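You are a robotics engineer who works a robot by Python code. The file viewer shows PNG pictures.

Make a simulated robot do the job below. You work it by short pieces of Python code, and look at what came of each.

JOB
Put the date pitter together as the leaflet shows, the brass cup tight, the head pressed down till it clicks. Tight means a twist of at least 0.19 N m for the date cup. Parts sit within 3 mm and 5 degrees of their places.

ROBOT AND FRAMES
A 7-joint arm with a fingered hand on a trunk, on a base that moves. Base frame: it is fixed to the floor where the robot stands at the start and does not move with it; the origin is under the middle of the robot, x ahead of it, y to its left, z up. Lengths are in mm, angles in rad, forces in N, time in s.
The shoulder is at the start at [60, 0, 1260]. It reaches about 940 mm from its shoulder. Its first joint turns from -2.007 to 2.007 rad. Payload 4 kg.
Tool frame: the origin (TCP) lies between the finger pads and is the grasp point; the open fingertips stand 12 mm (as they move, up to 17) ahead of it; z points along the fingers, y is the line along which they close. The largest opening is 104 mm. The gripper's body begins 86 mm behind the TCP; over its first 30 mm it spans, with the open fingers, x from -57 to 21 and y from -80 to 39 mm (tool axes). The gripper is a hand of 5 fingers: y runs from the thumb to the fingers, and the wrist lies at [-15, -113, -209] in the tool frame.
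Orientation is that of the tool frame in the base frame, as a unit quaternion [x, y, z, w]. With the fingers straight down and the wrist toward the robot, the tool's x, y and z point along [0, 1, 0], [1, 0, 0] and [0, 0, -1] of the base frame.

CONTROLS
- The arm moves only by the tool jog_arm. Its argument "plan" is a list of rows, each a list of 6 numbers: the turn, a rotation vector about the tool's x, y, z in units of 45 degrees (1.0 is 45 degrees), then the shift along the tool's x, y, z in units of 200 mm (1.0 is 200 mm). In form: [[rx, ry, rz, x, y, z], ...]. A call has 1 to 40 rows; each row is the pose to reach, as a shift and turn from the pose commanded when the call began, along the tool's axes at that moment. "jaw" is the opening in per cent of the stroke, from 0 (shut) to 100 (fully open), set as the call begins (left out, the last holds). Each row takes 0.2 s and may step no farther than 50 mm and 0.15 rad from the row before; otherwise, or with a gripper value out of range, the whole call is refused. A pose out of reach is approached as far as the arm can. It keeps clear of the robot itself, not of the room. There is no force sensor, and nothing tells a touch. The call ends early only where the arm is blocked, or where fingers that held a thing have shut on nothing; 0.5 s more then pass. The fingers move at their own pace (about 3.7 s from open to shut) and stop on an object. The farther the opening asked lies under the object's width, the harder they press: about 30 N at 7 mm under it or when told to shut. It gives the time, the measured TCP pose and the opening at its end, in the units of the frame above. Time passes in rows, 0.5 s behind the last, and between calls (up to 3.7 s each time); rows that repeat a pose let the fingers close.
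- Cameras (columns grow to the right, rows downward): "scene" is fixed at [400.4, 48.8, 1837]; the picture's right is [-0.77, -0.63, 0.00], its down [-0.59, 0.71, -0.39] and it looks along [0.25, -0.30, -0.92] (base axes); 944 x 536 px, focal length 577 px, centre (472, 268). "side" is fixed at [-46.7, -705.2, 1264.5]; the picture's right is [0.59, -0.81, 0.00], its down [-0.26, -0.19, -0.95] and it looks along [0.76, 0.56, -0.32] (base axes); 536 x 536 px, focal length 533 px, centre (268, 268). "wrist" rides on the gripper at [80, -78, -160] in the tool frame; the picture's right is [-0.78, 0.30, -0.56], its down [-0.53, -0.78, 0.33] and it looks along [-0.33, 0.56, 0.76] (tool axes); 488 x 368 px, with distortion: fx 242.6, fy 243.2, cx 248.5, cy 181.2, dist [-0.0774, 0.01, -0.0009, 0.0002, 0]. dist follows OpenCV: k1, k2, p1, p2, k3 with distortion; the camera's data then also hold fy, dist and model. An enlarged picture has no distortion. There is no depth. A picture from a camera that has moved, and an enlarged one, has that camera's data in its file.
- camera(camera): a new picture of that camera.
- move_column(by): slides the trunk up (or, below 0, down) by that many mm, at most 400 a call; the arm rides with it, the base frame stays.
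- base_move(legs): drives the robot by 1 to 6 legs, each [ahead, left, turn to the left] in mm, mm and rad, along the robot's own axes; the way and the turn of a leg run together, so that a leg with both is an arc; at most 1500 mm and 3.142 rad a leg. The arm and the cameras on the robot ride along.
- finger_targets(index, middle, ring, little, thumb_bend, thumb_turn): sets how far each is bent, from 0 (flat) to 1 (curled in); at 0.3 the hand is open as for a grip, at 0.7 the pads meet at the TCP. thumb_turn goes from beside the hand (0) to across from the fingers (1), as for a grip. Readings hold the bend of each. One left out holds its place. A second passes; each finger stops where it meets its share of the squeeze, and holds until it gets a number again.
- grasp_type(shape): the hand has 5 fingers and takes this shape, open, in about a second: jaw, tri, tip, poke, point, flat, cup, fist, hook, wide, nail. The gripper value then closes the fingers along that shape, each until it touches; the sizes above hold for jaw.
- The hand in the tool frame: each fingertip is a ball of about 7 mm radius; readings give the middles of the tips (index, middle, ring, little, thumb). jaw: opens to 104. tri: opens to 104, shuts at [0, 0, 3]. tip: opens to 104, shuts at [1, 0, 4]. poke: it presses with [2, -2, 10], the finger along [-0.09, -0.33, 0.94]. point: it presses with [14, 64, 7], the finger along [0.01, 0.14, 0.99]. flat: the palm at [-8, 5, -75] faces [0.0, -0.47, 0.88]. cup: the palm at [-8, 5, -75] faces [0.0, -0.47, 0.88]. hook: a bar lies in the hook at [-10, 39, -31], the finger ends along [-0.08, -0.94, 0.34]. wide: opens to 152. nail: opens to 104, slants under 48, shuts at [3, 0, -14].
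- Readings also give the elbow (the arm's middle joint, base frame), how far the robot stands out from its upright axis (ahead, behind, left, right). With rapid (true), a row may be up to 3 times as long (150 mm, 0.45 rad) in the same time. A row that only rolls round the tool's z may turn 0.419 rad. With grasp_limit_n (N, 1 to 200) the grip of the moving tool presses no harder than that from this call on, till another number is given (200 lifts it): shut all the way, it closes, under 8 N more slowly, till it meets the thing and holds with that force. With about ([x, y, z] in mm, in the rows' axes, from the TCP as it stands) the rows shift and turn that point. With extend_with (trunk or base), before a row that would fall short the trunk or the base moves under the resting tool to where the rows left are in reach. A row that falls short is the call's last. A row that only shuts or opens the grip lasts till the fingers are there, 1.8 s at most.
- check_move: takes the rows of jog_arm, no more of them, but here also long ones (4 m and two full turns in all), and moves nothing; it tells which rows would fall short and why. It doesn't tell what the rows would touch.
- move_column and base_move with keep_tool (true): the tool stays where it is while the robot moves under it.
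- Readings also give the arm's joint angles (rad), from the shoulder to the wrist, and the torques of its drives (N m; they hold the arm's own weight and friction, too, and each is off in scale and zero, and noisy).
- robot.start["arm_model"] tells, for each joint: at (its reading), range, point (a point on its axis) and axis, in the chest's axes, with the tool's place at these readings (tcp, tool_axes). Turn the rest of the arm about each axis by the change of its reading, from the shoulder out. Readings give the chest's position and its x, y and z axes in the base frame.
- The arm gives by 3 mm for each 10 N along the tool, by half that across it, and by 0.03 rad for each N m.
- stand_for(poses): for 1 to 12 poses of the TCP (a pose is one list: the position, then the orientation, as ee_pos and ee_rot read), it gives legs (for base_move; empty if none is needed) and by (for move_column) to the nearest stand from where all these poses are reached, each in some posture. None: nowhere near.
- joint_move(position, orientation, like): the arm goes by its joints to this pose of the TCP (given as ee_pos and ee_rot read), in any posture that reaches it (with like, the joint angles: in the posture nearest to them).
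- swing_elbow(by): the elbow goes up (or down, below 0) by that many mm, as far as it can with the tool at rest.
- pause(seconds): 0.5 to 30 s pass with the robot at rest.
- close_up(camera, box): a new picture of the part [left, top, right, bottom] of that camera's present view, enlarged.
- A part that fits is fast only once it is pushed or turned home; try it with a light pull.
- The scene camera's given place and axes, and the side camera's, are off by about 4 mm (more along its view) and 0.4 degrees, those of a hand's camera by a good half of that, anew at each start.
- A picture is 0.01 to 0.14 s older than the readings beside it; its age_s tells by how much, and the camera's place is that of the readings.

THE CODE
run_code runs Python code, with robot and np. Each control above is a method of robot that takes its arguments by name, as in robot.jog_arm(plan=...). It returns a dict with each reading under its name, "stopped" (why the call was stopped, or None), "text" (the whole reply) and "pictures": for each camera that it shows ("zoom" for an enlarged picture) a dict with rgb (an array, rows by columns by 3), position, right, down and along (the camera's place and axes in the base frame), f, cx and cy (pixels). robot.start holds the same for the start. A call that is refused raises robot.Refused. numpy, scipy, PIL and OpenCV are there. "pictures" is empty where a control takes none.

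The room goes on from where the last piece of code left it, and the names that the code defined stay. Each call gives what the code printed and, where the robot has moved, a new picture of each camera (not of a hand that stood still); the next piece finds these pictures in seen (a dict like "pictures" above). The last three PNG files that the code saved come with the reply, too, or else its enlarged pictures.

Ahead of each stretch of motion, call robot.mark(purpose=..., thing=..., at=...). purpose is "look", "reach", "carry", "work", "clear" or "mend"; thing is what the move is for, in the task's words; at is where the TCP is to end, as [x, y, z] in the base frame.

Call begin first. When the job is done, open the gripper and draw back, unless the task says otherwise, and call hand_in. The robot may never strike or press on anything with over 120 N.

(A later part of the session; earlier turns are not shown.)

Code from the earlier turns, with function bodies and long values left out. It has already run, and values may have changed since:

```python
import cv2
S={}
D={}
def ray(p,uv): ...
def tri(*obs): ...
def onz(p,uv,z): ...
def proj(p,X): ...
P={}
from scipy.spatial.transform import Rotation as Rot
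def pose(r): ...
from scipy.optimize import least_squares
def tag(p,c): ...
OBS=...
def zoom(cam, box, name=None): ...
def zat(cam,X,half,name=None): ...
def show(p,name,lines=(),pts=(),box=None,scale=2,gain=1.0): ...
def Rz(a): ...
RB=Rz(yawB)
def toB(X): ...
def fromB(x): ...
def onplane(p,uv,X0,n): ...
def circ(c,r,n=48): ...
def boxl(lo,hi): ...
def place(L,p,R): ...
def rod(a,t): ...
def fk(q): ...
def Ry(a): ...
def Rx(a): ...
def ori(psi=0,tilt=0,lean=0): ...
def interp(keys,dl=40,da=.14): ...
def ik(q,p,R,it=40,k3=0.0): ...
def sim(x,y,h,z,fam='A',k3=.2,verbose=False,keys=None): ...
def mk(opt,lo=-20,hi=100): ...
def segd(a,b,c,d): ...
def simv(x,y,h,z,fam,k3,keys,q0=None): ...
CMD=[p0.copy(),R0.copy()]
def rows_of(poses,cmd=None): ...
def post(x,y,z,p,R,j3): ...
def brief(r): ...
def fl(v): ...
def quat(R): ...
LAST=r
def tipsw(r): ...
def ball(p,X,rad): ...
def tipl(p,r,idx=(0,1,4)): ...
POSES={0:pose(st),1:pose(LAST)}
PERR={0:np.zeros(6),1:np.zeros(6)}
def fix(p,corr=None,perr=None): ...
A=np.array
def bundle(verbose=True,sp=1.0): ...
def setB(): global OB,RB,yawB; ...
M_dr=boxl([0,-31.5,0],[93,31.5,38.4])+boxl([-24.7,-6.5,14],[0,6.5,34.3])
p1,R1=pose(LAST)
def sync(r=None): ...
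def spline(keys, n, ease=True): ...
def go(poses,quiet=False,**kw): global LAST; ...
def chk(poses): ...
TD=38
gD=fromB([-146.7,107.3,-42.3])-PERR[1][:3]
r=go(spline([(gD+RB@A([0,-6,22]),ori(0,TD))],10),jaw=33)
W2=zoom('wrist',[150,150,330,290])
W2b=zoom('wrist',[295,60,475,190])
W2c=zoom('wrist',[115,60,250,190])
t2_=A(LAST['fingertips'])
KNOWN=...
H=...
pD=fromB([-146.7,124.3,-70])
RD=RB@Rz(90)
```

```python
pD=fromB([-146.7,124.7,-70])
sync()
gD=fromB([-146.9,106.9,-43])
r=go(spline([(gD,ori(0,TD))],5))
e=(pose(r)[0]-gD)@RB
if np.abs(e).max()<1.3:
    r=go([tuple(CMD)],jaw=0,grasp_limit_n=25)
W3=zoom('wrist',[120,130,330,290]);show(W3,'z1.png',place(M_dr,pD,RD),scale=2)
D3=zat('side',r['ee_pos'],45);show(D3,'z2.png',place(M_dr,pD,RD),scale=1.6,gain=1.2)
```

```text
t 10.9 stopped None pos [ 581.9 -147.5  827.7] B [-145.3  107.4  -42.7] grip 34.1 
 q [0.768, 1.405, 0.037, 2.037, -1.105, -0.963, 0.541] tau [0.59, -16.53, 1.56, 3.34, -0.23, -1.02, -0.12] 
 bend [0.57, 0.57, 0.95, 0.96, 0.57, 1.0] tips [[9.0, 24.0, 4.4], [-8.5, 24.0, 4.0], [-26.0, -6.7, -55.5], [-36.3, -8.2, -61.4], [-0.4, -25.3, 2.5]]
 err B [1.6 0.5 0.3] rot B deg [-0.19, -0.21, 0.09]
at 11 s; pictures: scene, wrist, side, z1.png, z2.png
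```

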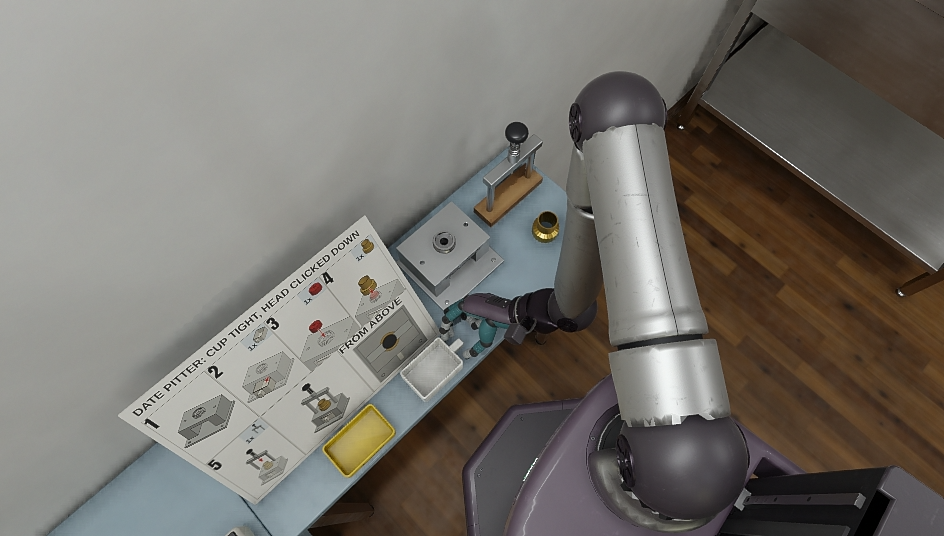

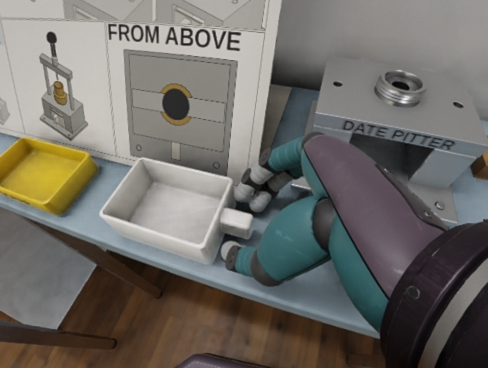

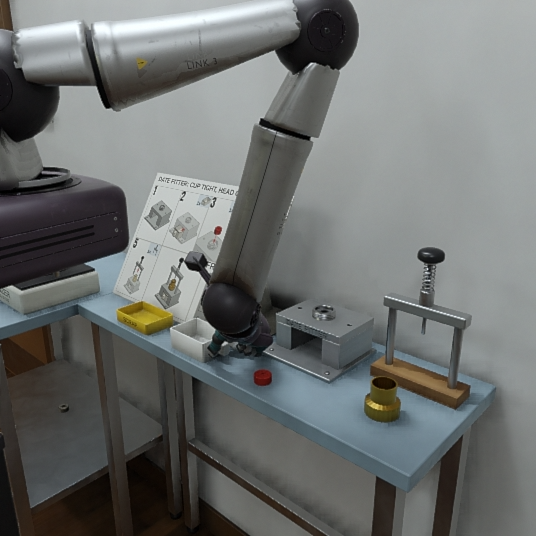

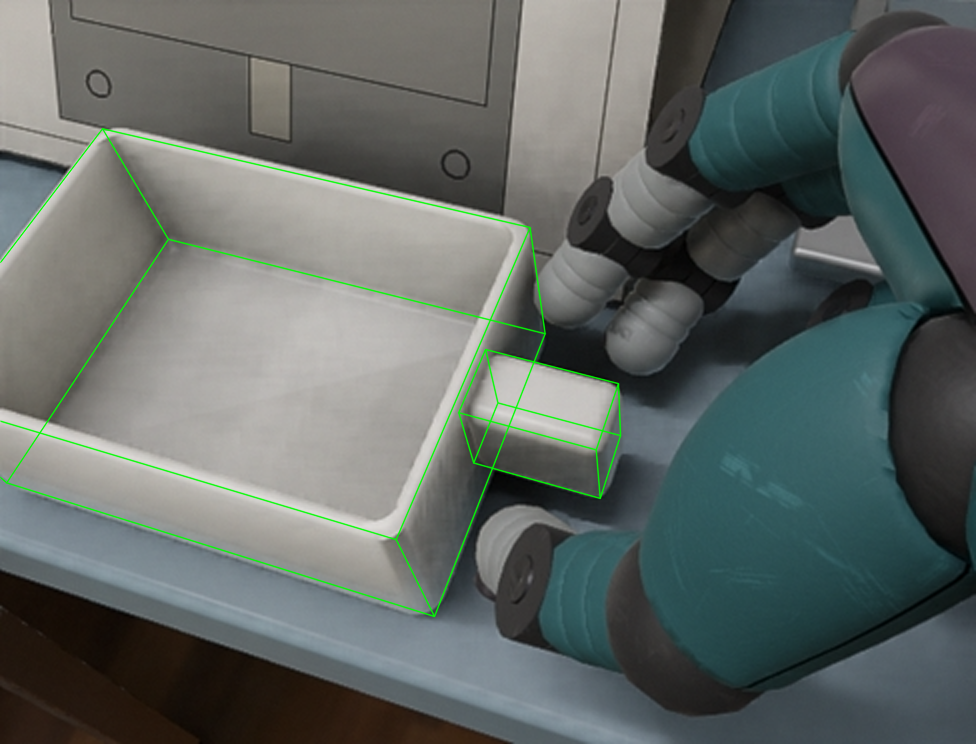

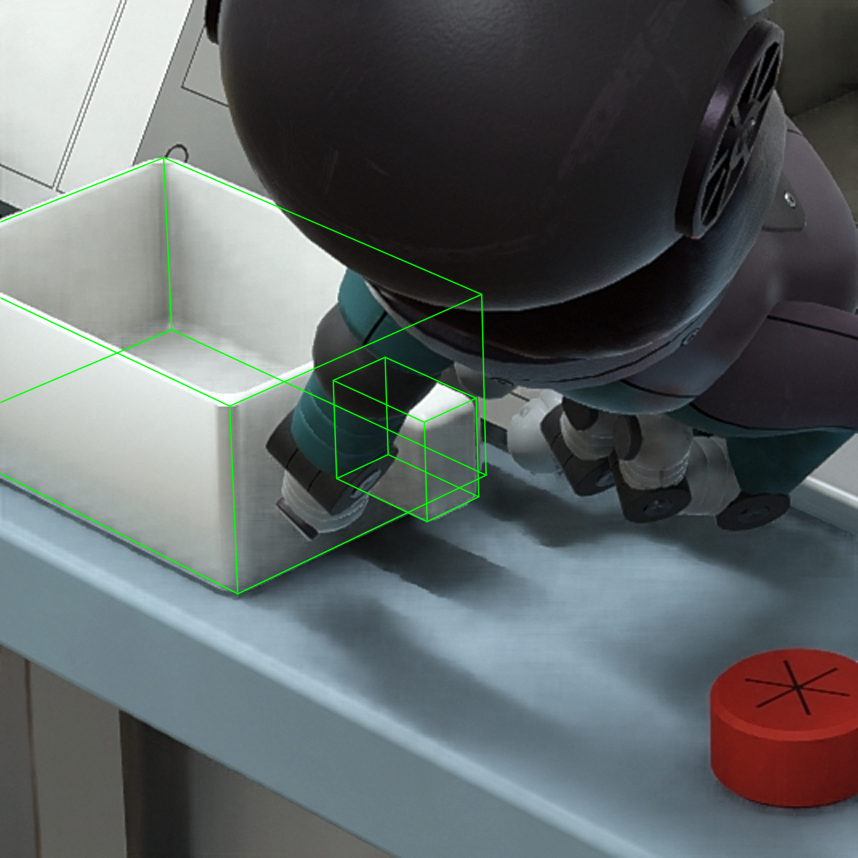

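```python
def psync(a=.5):
    p,R=pose(LAST);CMD[0]=CMD[0]+a*(p-CMD[0]);CMD[1]=Rot.from_rotvec(a*Rot.from_matrix(R@CMD[1].T).as_rotvec()).as_matrix()@CMD[1]
psync(.7)
tg=(CMD[0]+RB@A([-1.1,0,0]),CMD[1])
r=go([tg,tg],jaw=0,grasp_limit_n=25)
W3=zoom('wrist',[100,130,310,290]);show(W3,'z1.png',place(M_dr,pD,RD),scale=2)
D3=zat('side',r['ee_pos'],45);show(D3,'z2.png',place(M_dr,pD,RD),scale=1.6,gain=1.2)
```

```text
t 12.0 stopped None pos [ 579.5 -148.3  828.5] B [-147.6  106.3  -41.9] grip 10.2 
 q [0.768, 1.403, 0.037, 2.04, -1.103, -0.965, 0.538] tau [0.91, -17.25, 0.25, 3.33, -0.28, -0.86, -0.18] 
 bend [0.66, 0.66, 0.95, 0.96, 0.64, 1.0] tips [[9.3, 10.7, 4.0], [-8.7, 11.1, 5.5], [-26.0, -6.7, -55.5], [-36.3, -8.2, -61.4], [-0.6, -15.0, 2.0]]
 err B [-0.7 -0.9  0.9] rot B deg [-0.0, -0.16, 0.08]
at 12 s; pictures: scene, wrist, side, z1.png, z2.png
```

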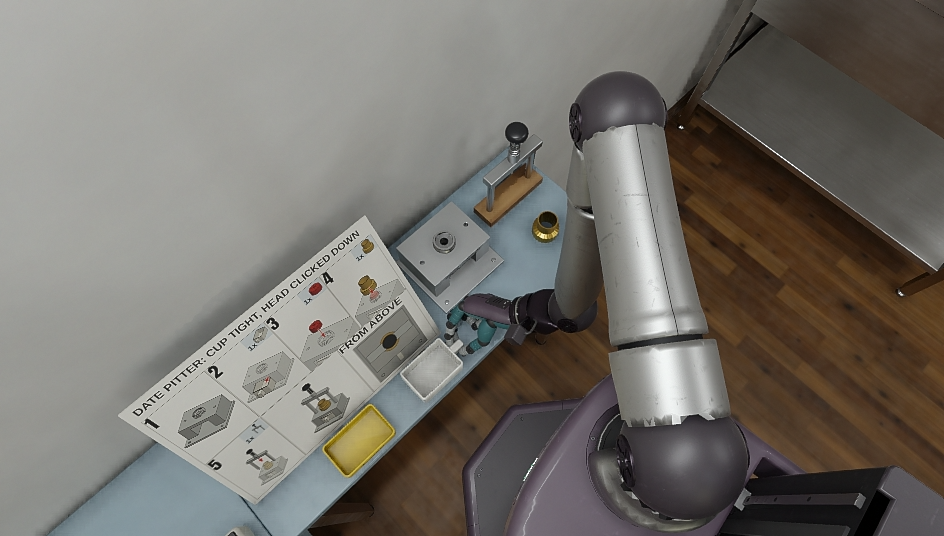

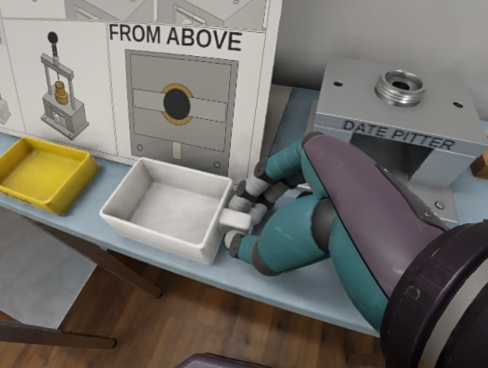

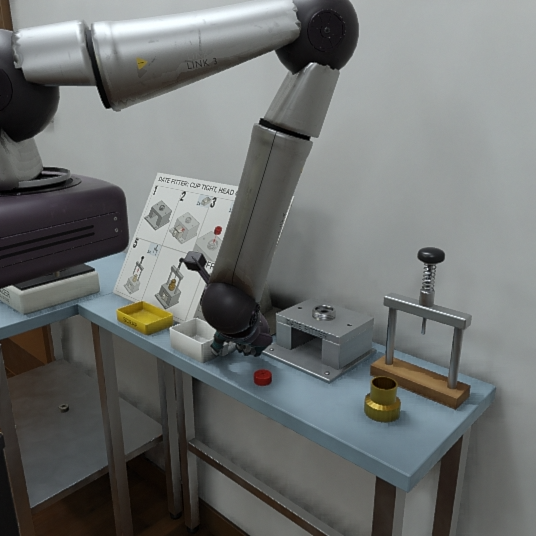

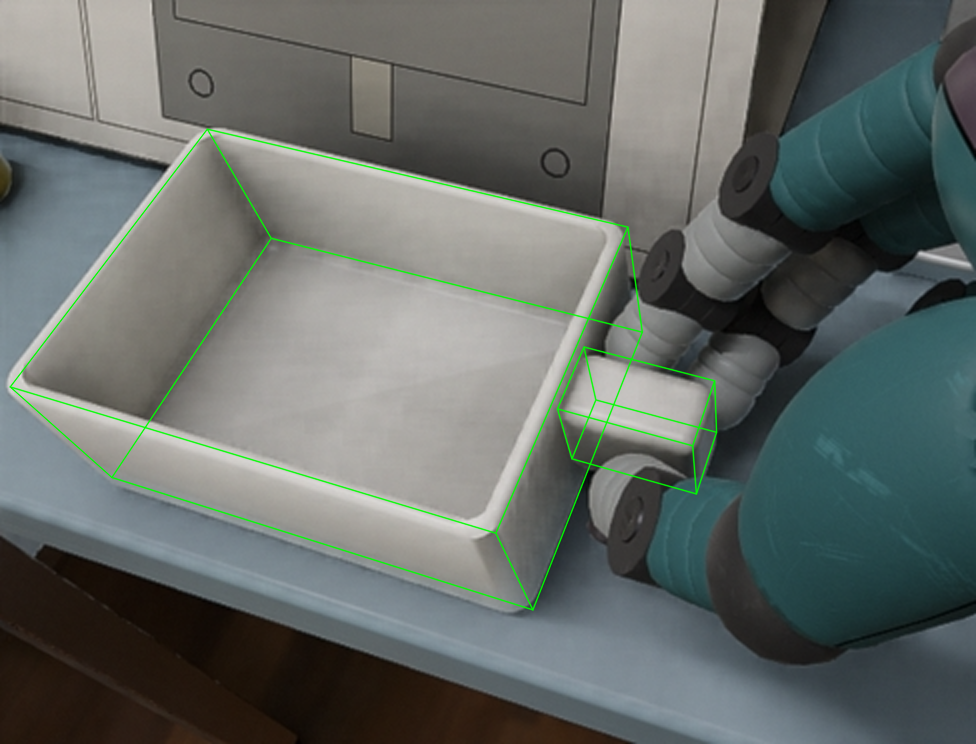

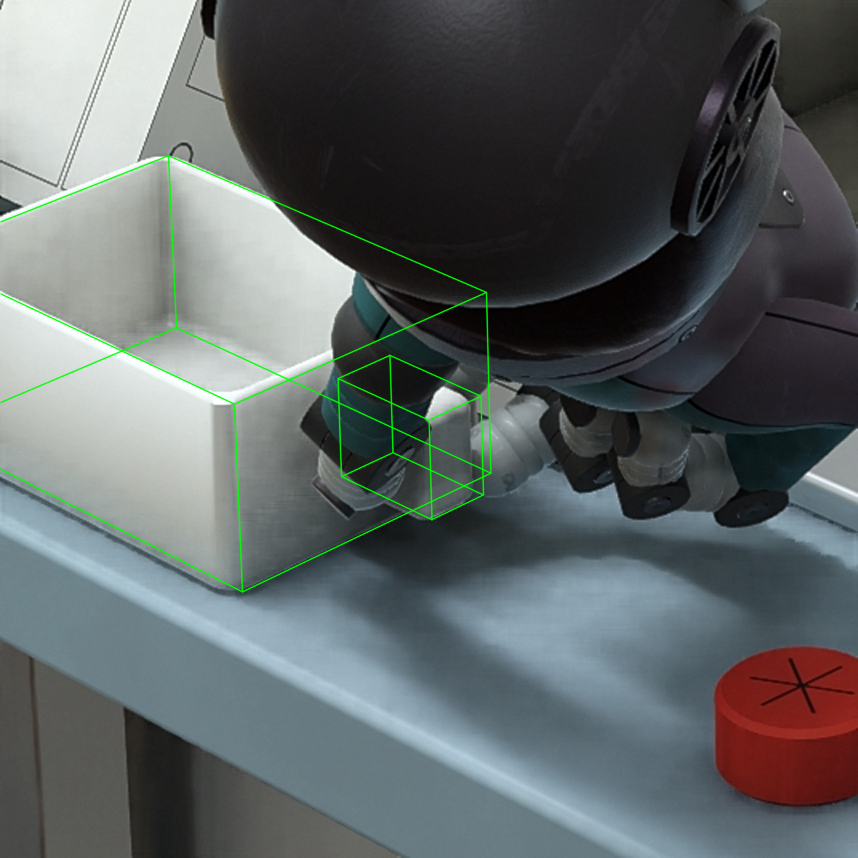

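```python
pg,Rg=pose(LAST)
inD=(Rg.T@(pD+RB@A([-1.4,0,0])-pg),Rg.T@RD)   # drawer in tool frame
def held(inh,r=None):
    p,R=pose(r or LAST);return p+R@inh[0],R@inh[1]
def toolfor(inh,p,R):
    Rt=R@inh[1].T;return p-Rt@inh[0],Rt
robot.mark(purpose='carry',thing='drawer',at=fl(toolfor(inD,fromB([-50.3,0,-61]),RB)[0]))
psync(.5)
r=go(spline([(CMD[0]+RB@A([-3,0,15]),CMD[1]),(CMD[0]+RB@A([-12,-8,32]),CMD[1])],5))
W4=zoom('wrist',[85,135,275,285]);show(W4,'z1.png',place(M_dr,*held(inD)),scale=2)
c=held(inD)[0]+held(inD)[1]@A([40,0,20])
D4=zat('side',c,45);show(D4,'z2.png',place(M_dr,*held(inD)),scale=1.6,gain=1.2)
S4=zat('scene',c,45);show(S4,'z3.png',place(M_dr,*held(inD)),scale=1.6,box=[200,0,750,536])
```

```text
t 13.7 stopped None pos [ 565.4 -153.3  861.4] B [-161.1   99.8   -9. ] grip 4.5 
 q [0.794, 1.307, 0.012, 2.129, -1.145, -0.976, 0.553] tau [1.2, -16.92, 0.62, 3.2, -0.39, -1.0, -0.1] 
 bend [0.65, 0.71, 1.0, 1.0, 0.67, 1.0] tips [[8.1, 12.0, 5.0], [-8.8, 5.1, 3.8], [-24.8, -5.1, -64.7], [-36.3, -6.0, -70.1], [-1.7, -10.0, 2.2]]
 err B [-1.8  1.   1.4] rot B deg [-0.0, -0.08, 0.04]
at 14 s; pictures: scene, wrist, side, z1.png, z2.png, z3.png
```

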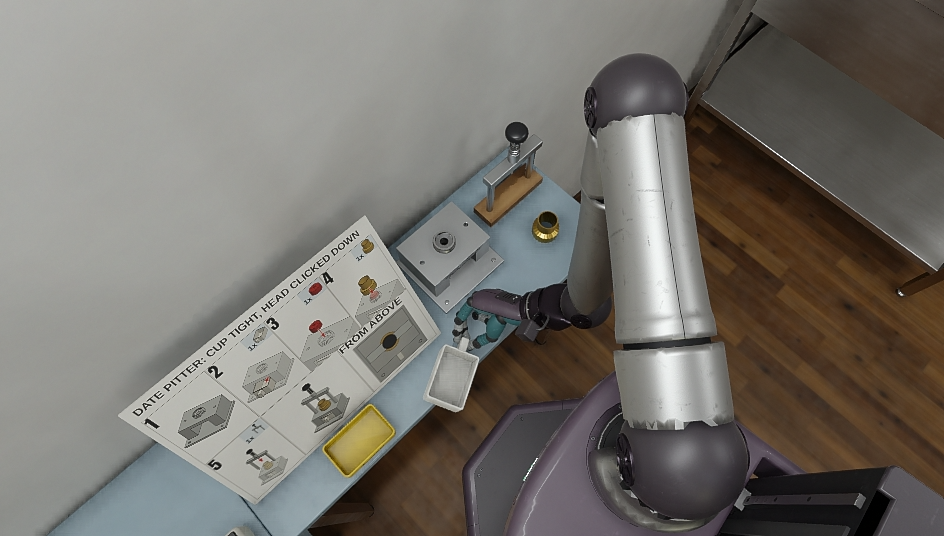

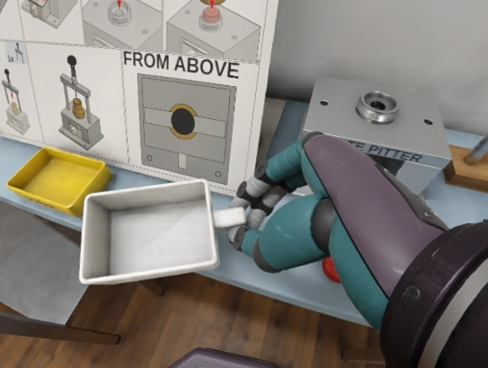

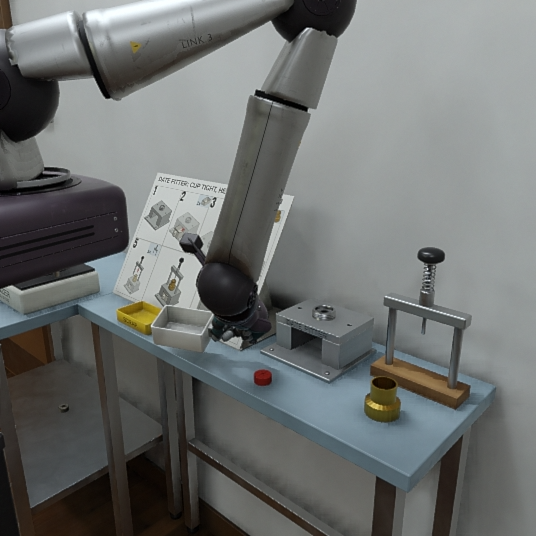

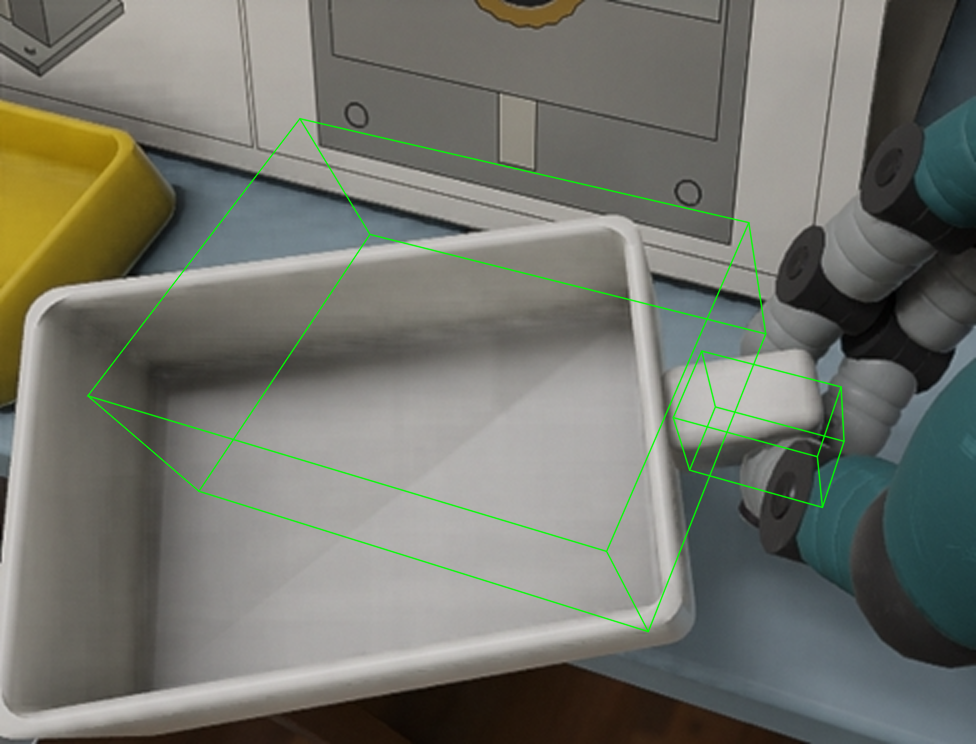

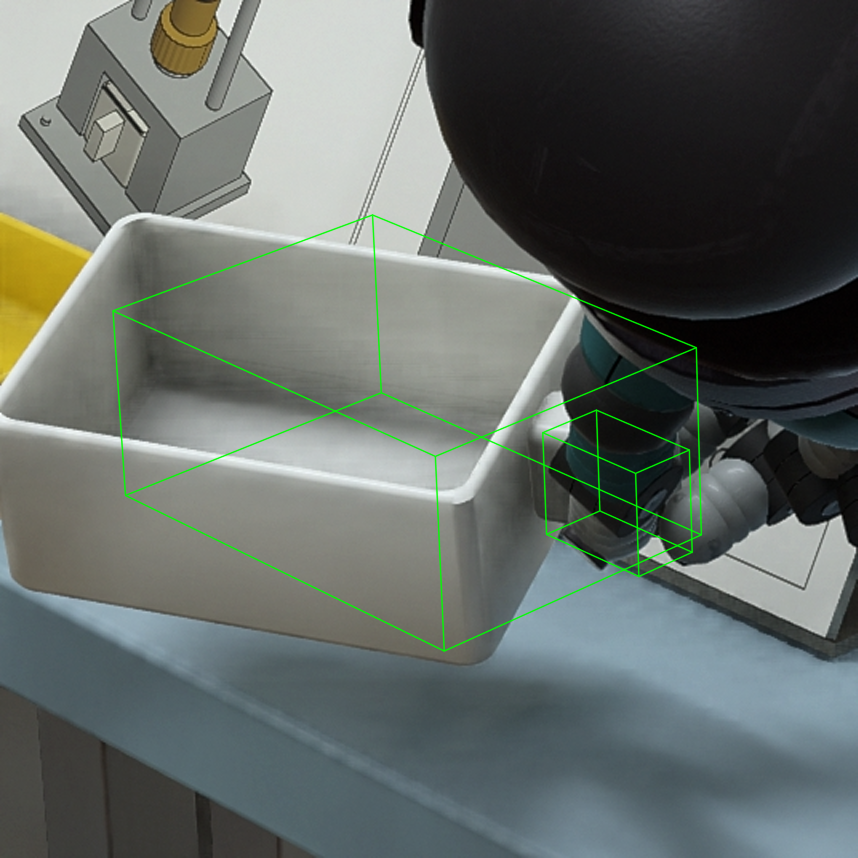

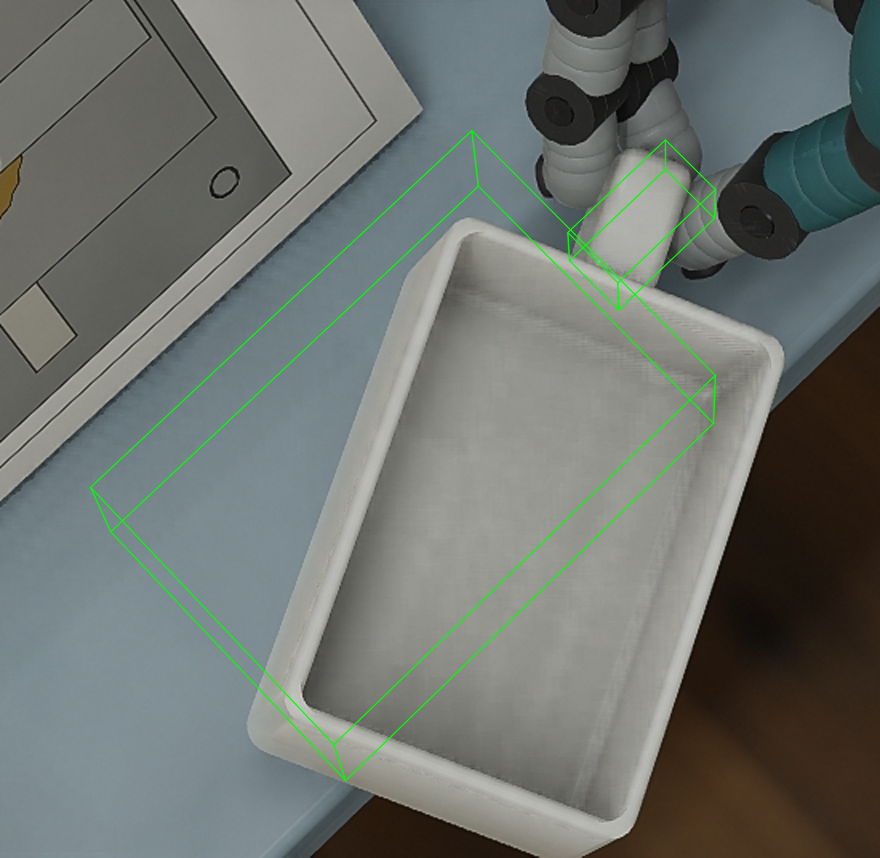

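```python
def fitpose(obs,p,R):
    def f(x):
        Rr=Rot.from_rotvec(x[3:]).as_matrix()@R;out=[]
        for pic,uv,X in obs:
            q=fix(pic);Xw=p+x[:3]+Rr@A(X,float);out.append((proj(q,Xw)-uv)*((Xw-q['position'])@q['along'])/pic['f'])
        return np.concatenate(out)
    s=least_squares(f,np.zeros(6));print('rms mm',np.sqrt(np.mean(s.fun**2)).round(2))
    return p+s.x[:3],Rot.from_rotvec(s.x[3:]).as_matrix()@R
c1,c2,c3,c4=(0,-31.5,38.4),(0,31.5,38.4),(93,31.5,38.4),(93,-31.5,38.4)
obs=[(W4,A(uv)/2,c) for uv,c in (((634,209),c1),((688,615),c2),((-3,731),c3),((28,291),c4))]+[(D4,A(uv)/1.6,c) for uv,c in (((469,506),c2),((-10,416),c3),((126,209),c4))]+[(S4,A(uv)/1.6+[200,0],c) for uv,c in (((455,211),c1),((788,343),c2),((626,843),c3),((281,712),c4))]
pd_,Rd_=fitpose(obs,*held(inD))
def eul(R): return Rot.from_matrix(RB.T@R).as_euler('ZYX',degrees=True)
print(toB(pd_),eul(Rd_),'COM',toB(pd_+Rd_@A([40,0,17])))
print('bottom',[toB(pd_+Rd_@A([x,y,0])) for x in (0,93) for y in (-31.5,31.5)])
print('tips in drawer',(tipsw(LAST)-pd_)@Rd_)
rr=robot.camera(camera='wrist');print(rr['text'])
W5=zoom('wrist',[85,135,275,285]);show(W5,'z1.png',place(M_dr,pd_,Rd_),scale=2)
W5b=zoom('wrist',[195,180,295,260]);show(W5b,'z2.png',scale=2)
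```

```text
rms mm 0.68
[-161.7  125.3  -30.6] [117.9  -3.3 -15.3] COM [-183.9  157.6  -12. ]
bottom [array([-134.6,  139.1,  -22.3]), array([-188.7,  111.5,  -38.9]), array([-178.1,  221.1,  -17. ]), array([-232.2,  193.5,  -33.6])]
tips in drawer [[-18.6  -9.8  22. ]
 [-28.4   4.7  16.8]
 [-69.3  25.9  70.9]
 [-80.   32.8  70.5]
 [-17.   14.3  24.5]]
taken
at 14 s; pictures: z1.png, z2.png
```

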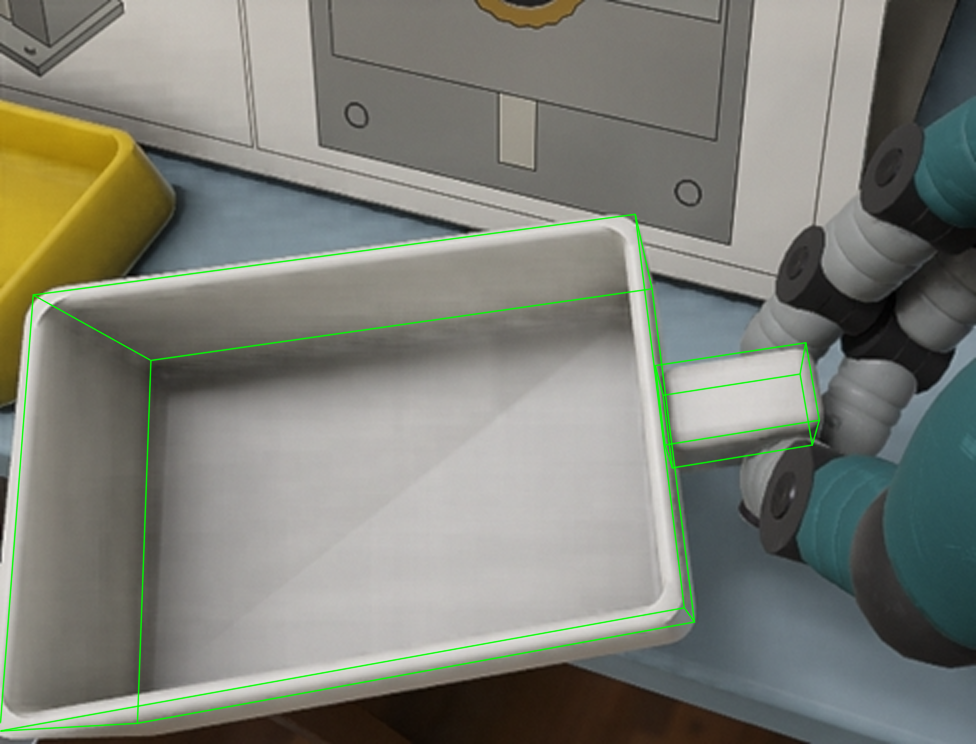

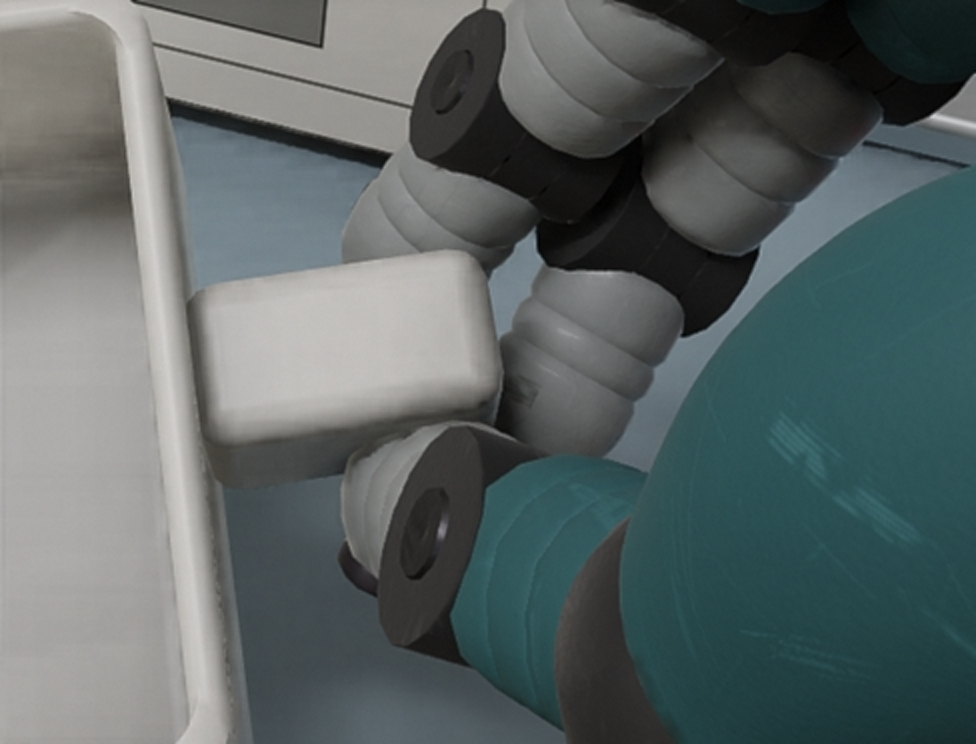

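```python
pg,Rg=pose(LAST);inD=(Rg.T@(pd_-pg),Rg.T@Rd_)
def dpose(x,y,z,yaw=0,pitch=0): return fromB([x,y,z]),RB@Rz(yaw)@Ry(pitch)
def leafd(X):
    x=toB(X);a=A([-104.7,-65.3]);b=A([45.2,197.4]);v=A([x[0],x[2]])-a;t=np.clip(v@(b-a)/((b-a)@(b-a)),0,1)
    return np.hypot(np.linalg.norm(v-t*(b-a)),max(0,111-x[1]))
def follow(keys,r=None,verbose=True):
    r=r or LAST;C=A(r['chest position']);RC=A(r['chest axes']).T;q=A(r['joint angles']);cur=pose(r);ms=0
    for p,R in keys:
        step=0
        for pi,Ri in interp([cur,(p,R)],40,.14):
            qn,e=ik(q,RC.T@(pi-C),RC.T@Ri);step=max(step,abs(qn-q).max());q=qn
        cur=(p,R);pts=C+fk(q)[2]@RC.T;ms=max(ms,step)
        if verbose: print(np.round(q,2).tolist(),'step %.2f e %.3f'%(step,e),'wrist',toB(pts[5]),'cam',toB(p+R@A([85,-86,-171])),'leaf: wrist %.0f cam %.0f'%(leafd(pts[5]),leafd(p+R@A([85,-86,-171]))))
    return q,ms
DK=[dpose(-165,95,-27,85),dpose(-172,45,-28,45),dpose(-160,5,-38,8,4),dpose(-152,0,-46.5,0,7),dpose(-125,0,-52,0,4),dpose(-50.3,0,-61)]
TK=[toolfor(inD,*d) for d in DK]
follow(TK);chk(TK)
for p,R in TK[-3:]: print([toB(p+R@A(v)) for v in ([-52,17,-37],[-41,1.5,-36],[-27,4,-25],[-58,30,-70],[-8.8,5.1,3.8],[12,22,-12],[16,33,-30],[-10,40,-28])])
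```

```text
[0.71, 1.21, 0.1, 2.36, -0.35, -0.95, 0.5] step 0.17 e 0.000 wrist [-295.2   22.8  195.6] cam [-212.1   95.3  202.5] leaf: wrist 308 cam 227
[0.75, 1.34, 0.27, 2.43, 0.23, -1.26, 0.69] step 0.12 e 0.000 wrist [-318.1   73.4  194.6] cam [-207.9   75.5  201.5] leaf: wrist 316 cam 225
[0.74, 1.37, 0.54, 2.27, 0.94, -1.3, 0.81] step 0.15 e 0.000 wrist [-244.   117.8  189.9] cam [-154.4   53.2  191.2] leaf: wrist 247 cam 180
[0.72, 1.37, 0.59, 2.17, 1.13, -1.27, 0.76] step 0.10 e 0.000 wrist [-207.5  123.4  184.6] cam [-127.8   47.   181.8] leaf: wrist 213 cam 156
[0.71, 1.38, 0.59, 2.12, 1.1, -1.26, 0.77] step 0.06 e 0.000 wrist [-192.5  123.4  175.9] cam [-112.8   47.   177.2] leaf: wrist 196 cam 142
[0.66, 1.4, 0.61, 1.93, 1.13, -1.21, 0.68] step 0.10 e 0.000 wrist [-133.5  123.4  161.6] cam [-54.1  47.  168.5] leaf: wrist 138 cam 96
would fall short: row 2, 3 (row 2: the arm would meet the robot's body; short by 35.0 mm and 0.541 rad; another posture of the arm reaches the last pose; with extend_with the robot looks for a place from which the rows are in reach)
[array([-233.6,   18.8,   -6.2]), array([-217. ,   26.6,   -0.9]), array([-203. ,   16.7,   -6.3]), array([-257.3,   12.7,   20.1]), array([-178.2,    4.7,  -26.4]), array([-176.2,  -19.3,   -6.7]), array([-185.3,  -29.7,    9.7]), array([-208.4,  -22.7,   -2.6])]
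[array([-208.6,   18.8,  -16.1]), array([-192.3,   26.6,   -9.9]), array([-178. ,   16.7,  -14.6]), array([-233.7,   12.7,    9. ]), array([-152.2,    4.7,  -33.3]), array([-151.2,  -19.3,  -13.6]), array([-161.2,  -29.7,    2.4]), array([-183.6,  -22.7,  -11.1])]
[array([-136.2,   18.8,  -31. ]), array([-120.4,   26.6,  -23.7]), array([-105.8,   16.7,  -27.3]), array([-163. ,   12.7,   -7.8]), array([-78.7,   4.7, -44.2]), array([-79.1, -19.3, -24.5]), array([-90.2, -29.7,  -9.3]), array([-111.6,  -22.7,  -24.3])]
at 14 s; pictures: scene, wrist, side
```

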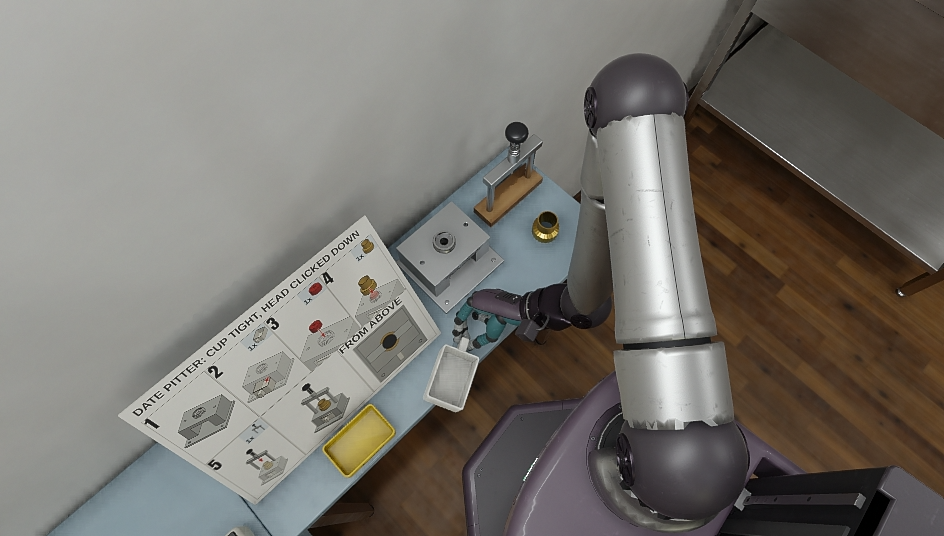

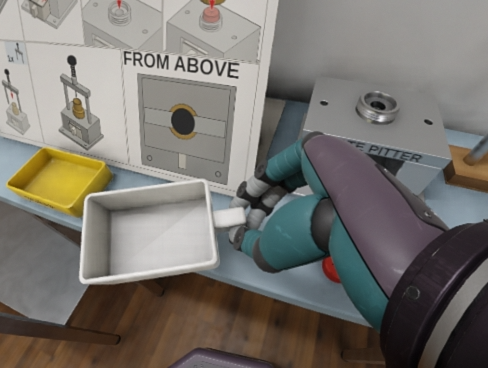

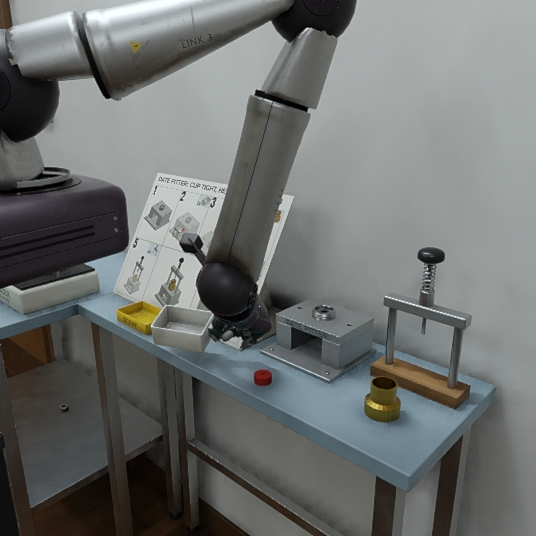

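```python
def dpose(x,y,z,yaw=0,pitch=0,roll=0): return fromB([x,y,z]),RB@Rz(yaw)@Ry(pitch)@Rx(roll)
DK=[dpose(-148,85,-29,106,-1,-13),dpose(-138,35,-29,78,2,-9),dpose(-153,10,-30,45,5,-5),dpose(-163,2,-35,16,7,-2),dpose(-155,0,-45,0,7)]
TK=[toolfor(inD,*d) for d in DK]
sync_save=[c.copy() for c in CMD];psync(.5)
path=spline(TK,24)
follow(TK);chk(path);print(len(path))
for p,R in path[::2]:
    pd,Rd=p+R@inD[0],R@inD[1];cs=A([pd+Rd@A([x,y,z]) for x in (0,46,93) for y in (-31.5,31.5) for z in (0,38.4)]);cb=A([toB(c) for c in cs])
    print(toB(pd),eul(Rd),'maxx %.0f minz %.0f leaf %.0f'%(cb[:,0].max(),cb[:,2].min(),min(leafd(c) for c in cs)))
```

```text
[0.84, 1.27, 0.01, 2.18, -0.96, -0.99, 0.52] step 0.09 e 0.000 wrist [-287.9  -45.1  158.7] cam [-239.6   50.9  184. ] leaf: wrist 312 cam 248
[0.85, 1.28, 0.08, 2.3, -0.41, -1.11, 0.46] step 0.14 e 0.000 wrist [-307.1   -7.   174.3] cam [-217.7   55.9  190.4] leaf: wrist 317 cam 232
[0.81, 1.34, 0.31, 2.37, 0.29, -1.3, 0.53] step 0.14 e 0.000 wrist [-299.3   65.   187.5] cam [-189.1   68.4  194. ] leaf: wrist 298 cam 206
[0.79, 1.39, 0.55, 2.3, 0.86, -1.36, 0.66] step 0.15 e 0.000 wrist [-253.   112.6  191.7] cam [-155.1   61.5  191.5] leaf: wrist 256 cam 178
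[0.8, 1.42, 0.65, 2.18, 1.1, -1.35, 0.73] step 0.08 e 0.000 wrist [-210.5  123.4  186.1] cam [-130.8   47.   183.3] leaf: wrist 216 cam 159
every row is in reach
24
[-158.5  118.1  -30.8] [116.1  -2.9 -14.9] maxx -131 minz -39 leaf 44
[-148.9   88.3  -29.1] [107.3  -1.2 -13.2] maxx -120 minz -36 leaf 37
[-143.1   64.   -28.8] [ 96.6   0.2 -11.6] maxx -112 minz -35 leaf 32
[-139.4   44.5  -28.8] [ 85.8   1.3 -10. ] maxx -102 minz -36 leaf 17
[-138.    32.3  -29.1] [75.1  2.3 -8.6] maxx -84 minz -37 leaf 0
[-141.9   22.6  -29.4] [64.4  3.3 -7.2] maxx -73 minz -39 leaf 18
[-148.6   14.4  -29.7] [53.6  4.4 -5.9] maxx -68 minz -40 leaf 25
[-153.8    9.2  -30.1] [42.9  5.1 -4.8] maxx -64 minz -41 leaf 21
[-158.4    5.9  -31.3] [32.1  5.8 -3.8] maxx -61 minz -43 leaf 30
[-162.1    3.2  -33.6] [21.4  6.6 -2.6] maxx -61 minz -46 leaf 43
[-162.1    1.1  -37.3] [10.7  7.2 -1.4] maxx -61 minz -50 leaf 60
[-156.4    0.1  -43.6] [ 1.8  7.  -0.3] maxx -58 minz -55 leaf 78
at 14 s; pictures: scene, wrist, side
```

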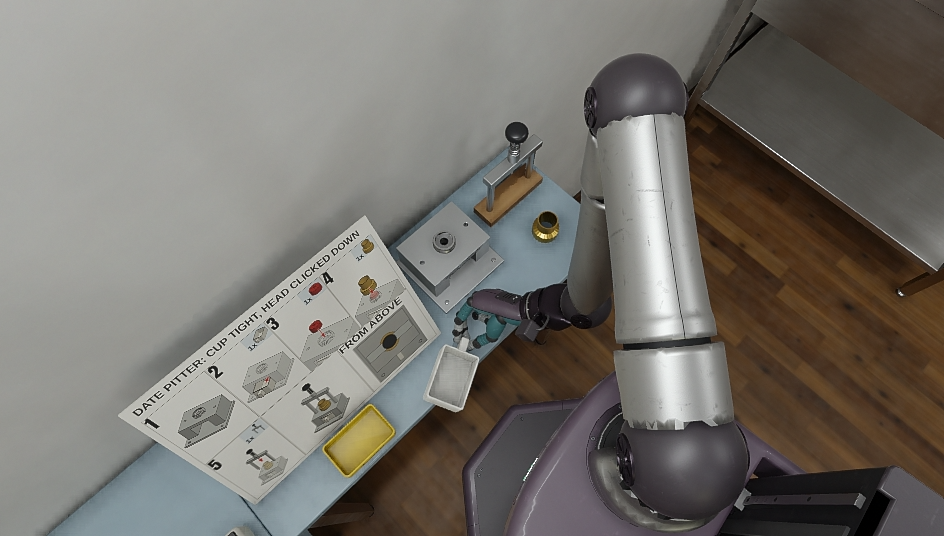

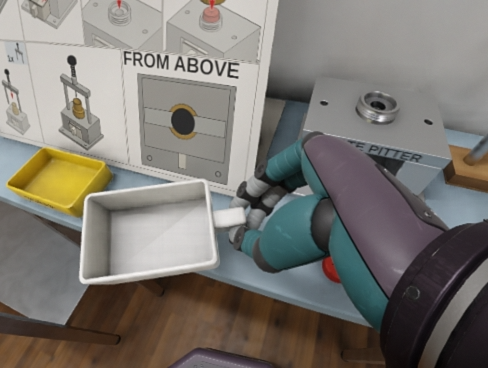

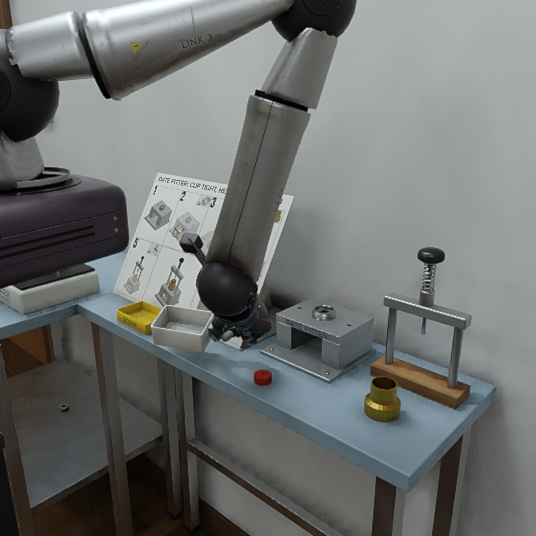

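```python
DK=[dpose(-146,75,-29,108,-1,-13),dpose(-138,12,-29,82,2,-9),dpose(-149,-12,-30,48,5,-5),dpose(-163,-4,-35,16,7,-2),dpose(-157,0,-43,0,7)]
TK=[toolfor(inD,*d) for d in DK]
path=spline(TK,24);chk(path);ml=99
for p,R in path:
    pd,Rd=p+R@inD[0],R@inD[1];cs=A([pd+Rd@A([x,y,z]) for x in (0,46,70,93) for y in (-31.5,0,31.5) for z in (0,38.4)]);cb=A([toB(c) for c in cs])
    ml=min(ml,min(leafd(c) for c in cs));assert cb[:,0].max()<-57
print('leaf',ml)
if ml>12:
    r=go(spline(TK[:2],10))
    W4=zoom('wrist',[75,145,275,295]);show(W4,'z1.png',place(M_dr,*held(inD)),scale=2)
```

```text
every row is in reach
leaf 15.54215560245012
t 16.4 stopped None pos [ 564.3 -261.9  865.6] B [-150.4   -8.2   -4.8] grip 0.8 
 q [0.876, 1.239, 0.009, 2.248, -0.572, -1.04, 0.529] tau [1.07, -15.79, 0.07, 2.47, -0.23, -0.97, -0.14] 
 bend [0.63, 0.72, 1.0, 1.0, 0.69, 1.0] tips [[10.9, 12.6, 5.7], [-11.2, 2.0, 2.7], [-24.6, -3.5, -65.6], [-36.3, -6.0, -70.1], [-4.0, -4.9, 0.7]]
 err B [-0.8 -1.  -0.5] rot B deg [-0.17, -0.13, -0.02]
at 16 s; pictures: scene, wrist, side, z1.png
```

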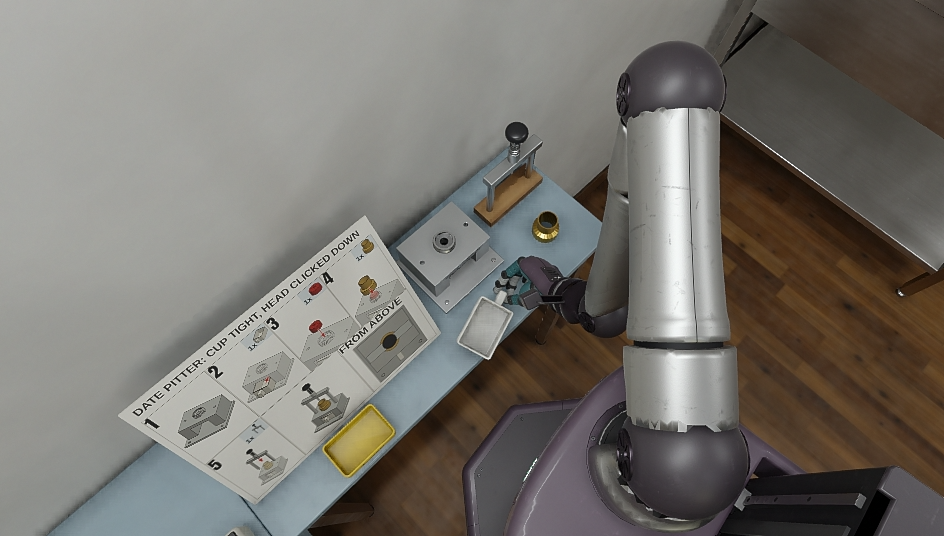

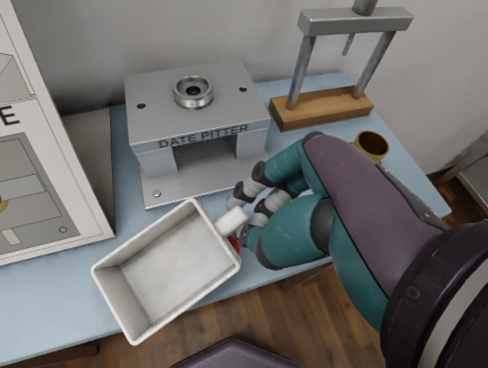

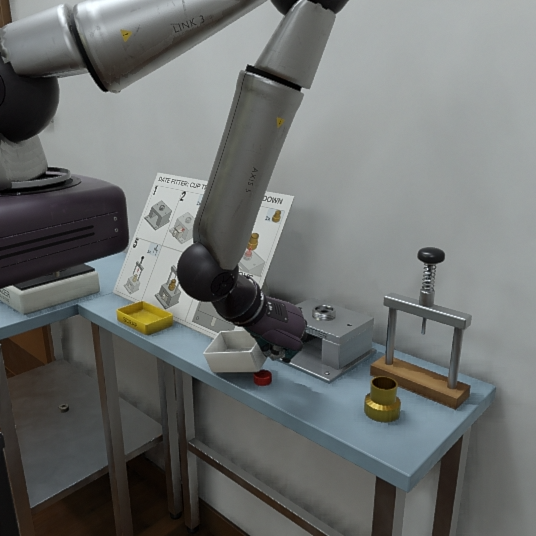

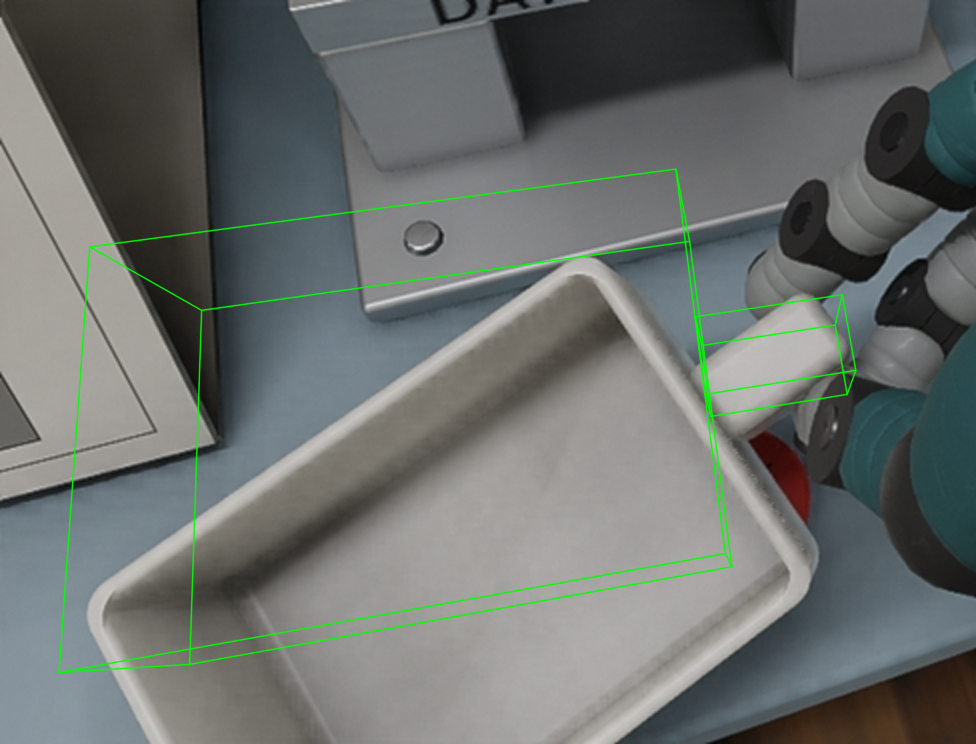

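```python
c=fromB([-155,55,-20])
W4=zoom('wrist',[70,185,280,350]);show(W4,'z1.png',scale=2)
D4=zat('side',c,45);show(D4,'z2.png',scale=1.6,gain=1.2)
S4=zat('scene',c,45);show(S4,'z3.png',scale=1.6,box=[200,0,750,536])
```

```text
at 16 s; pictures: z1.png, z2.png, z3.png
```

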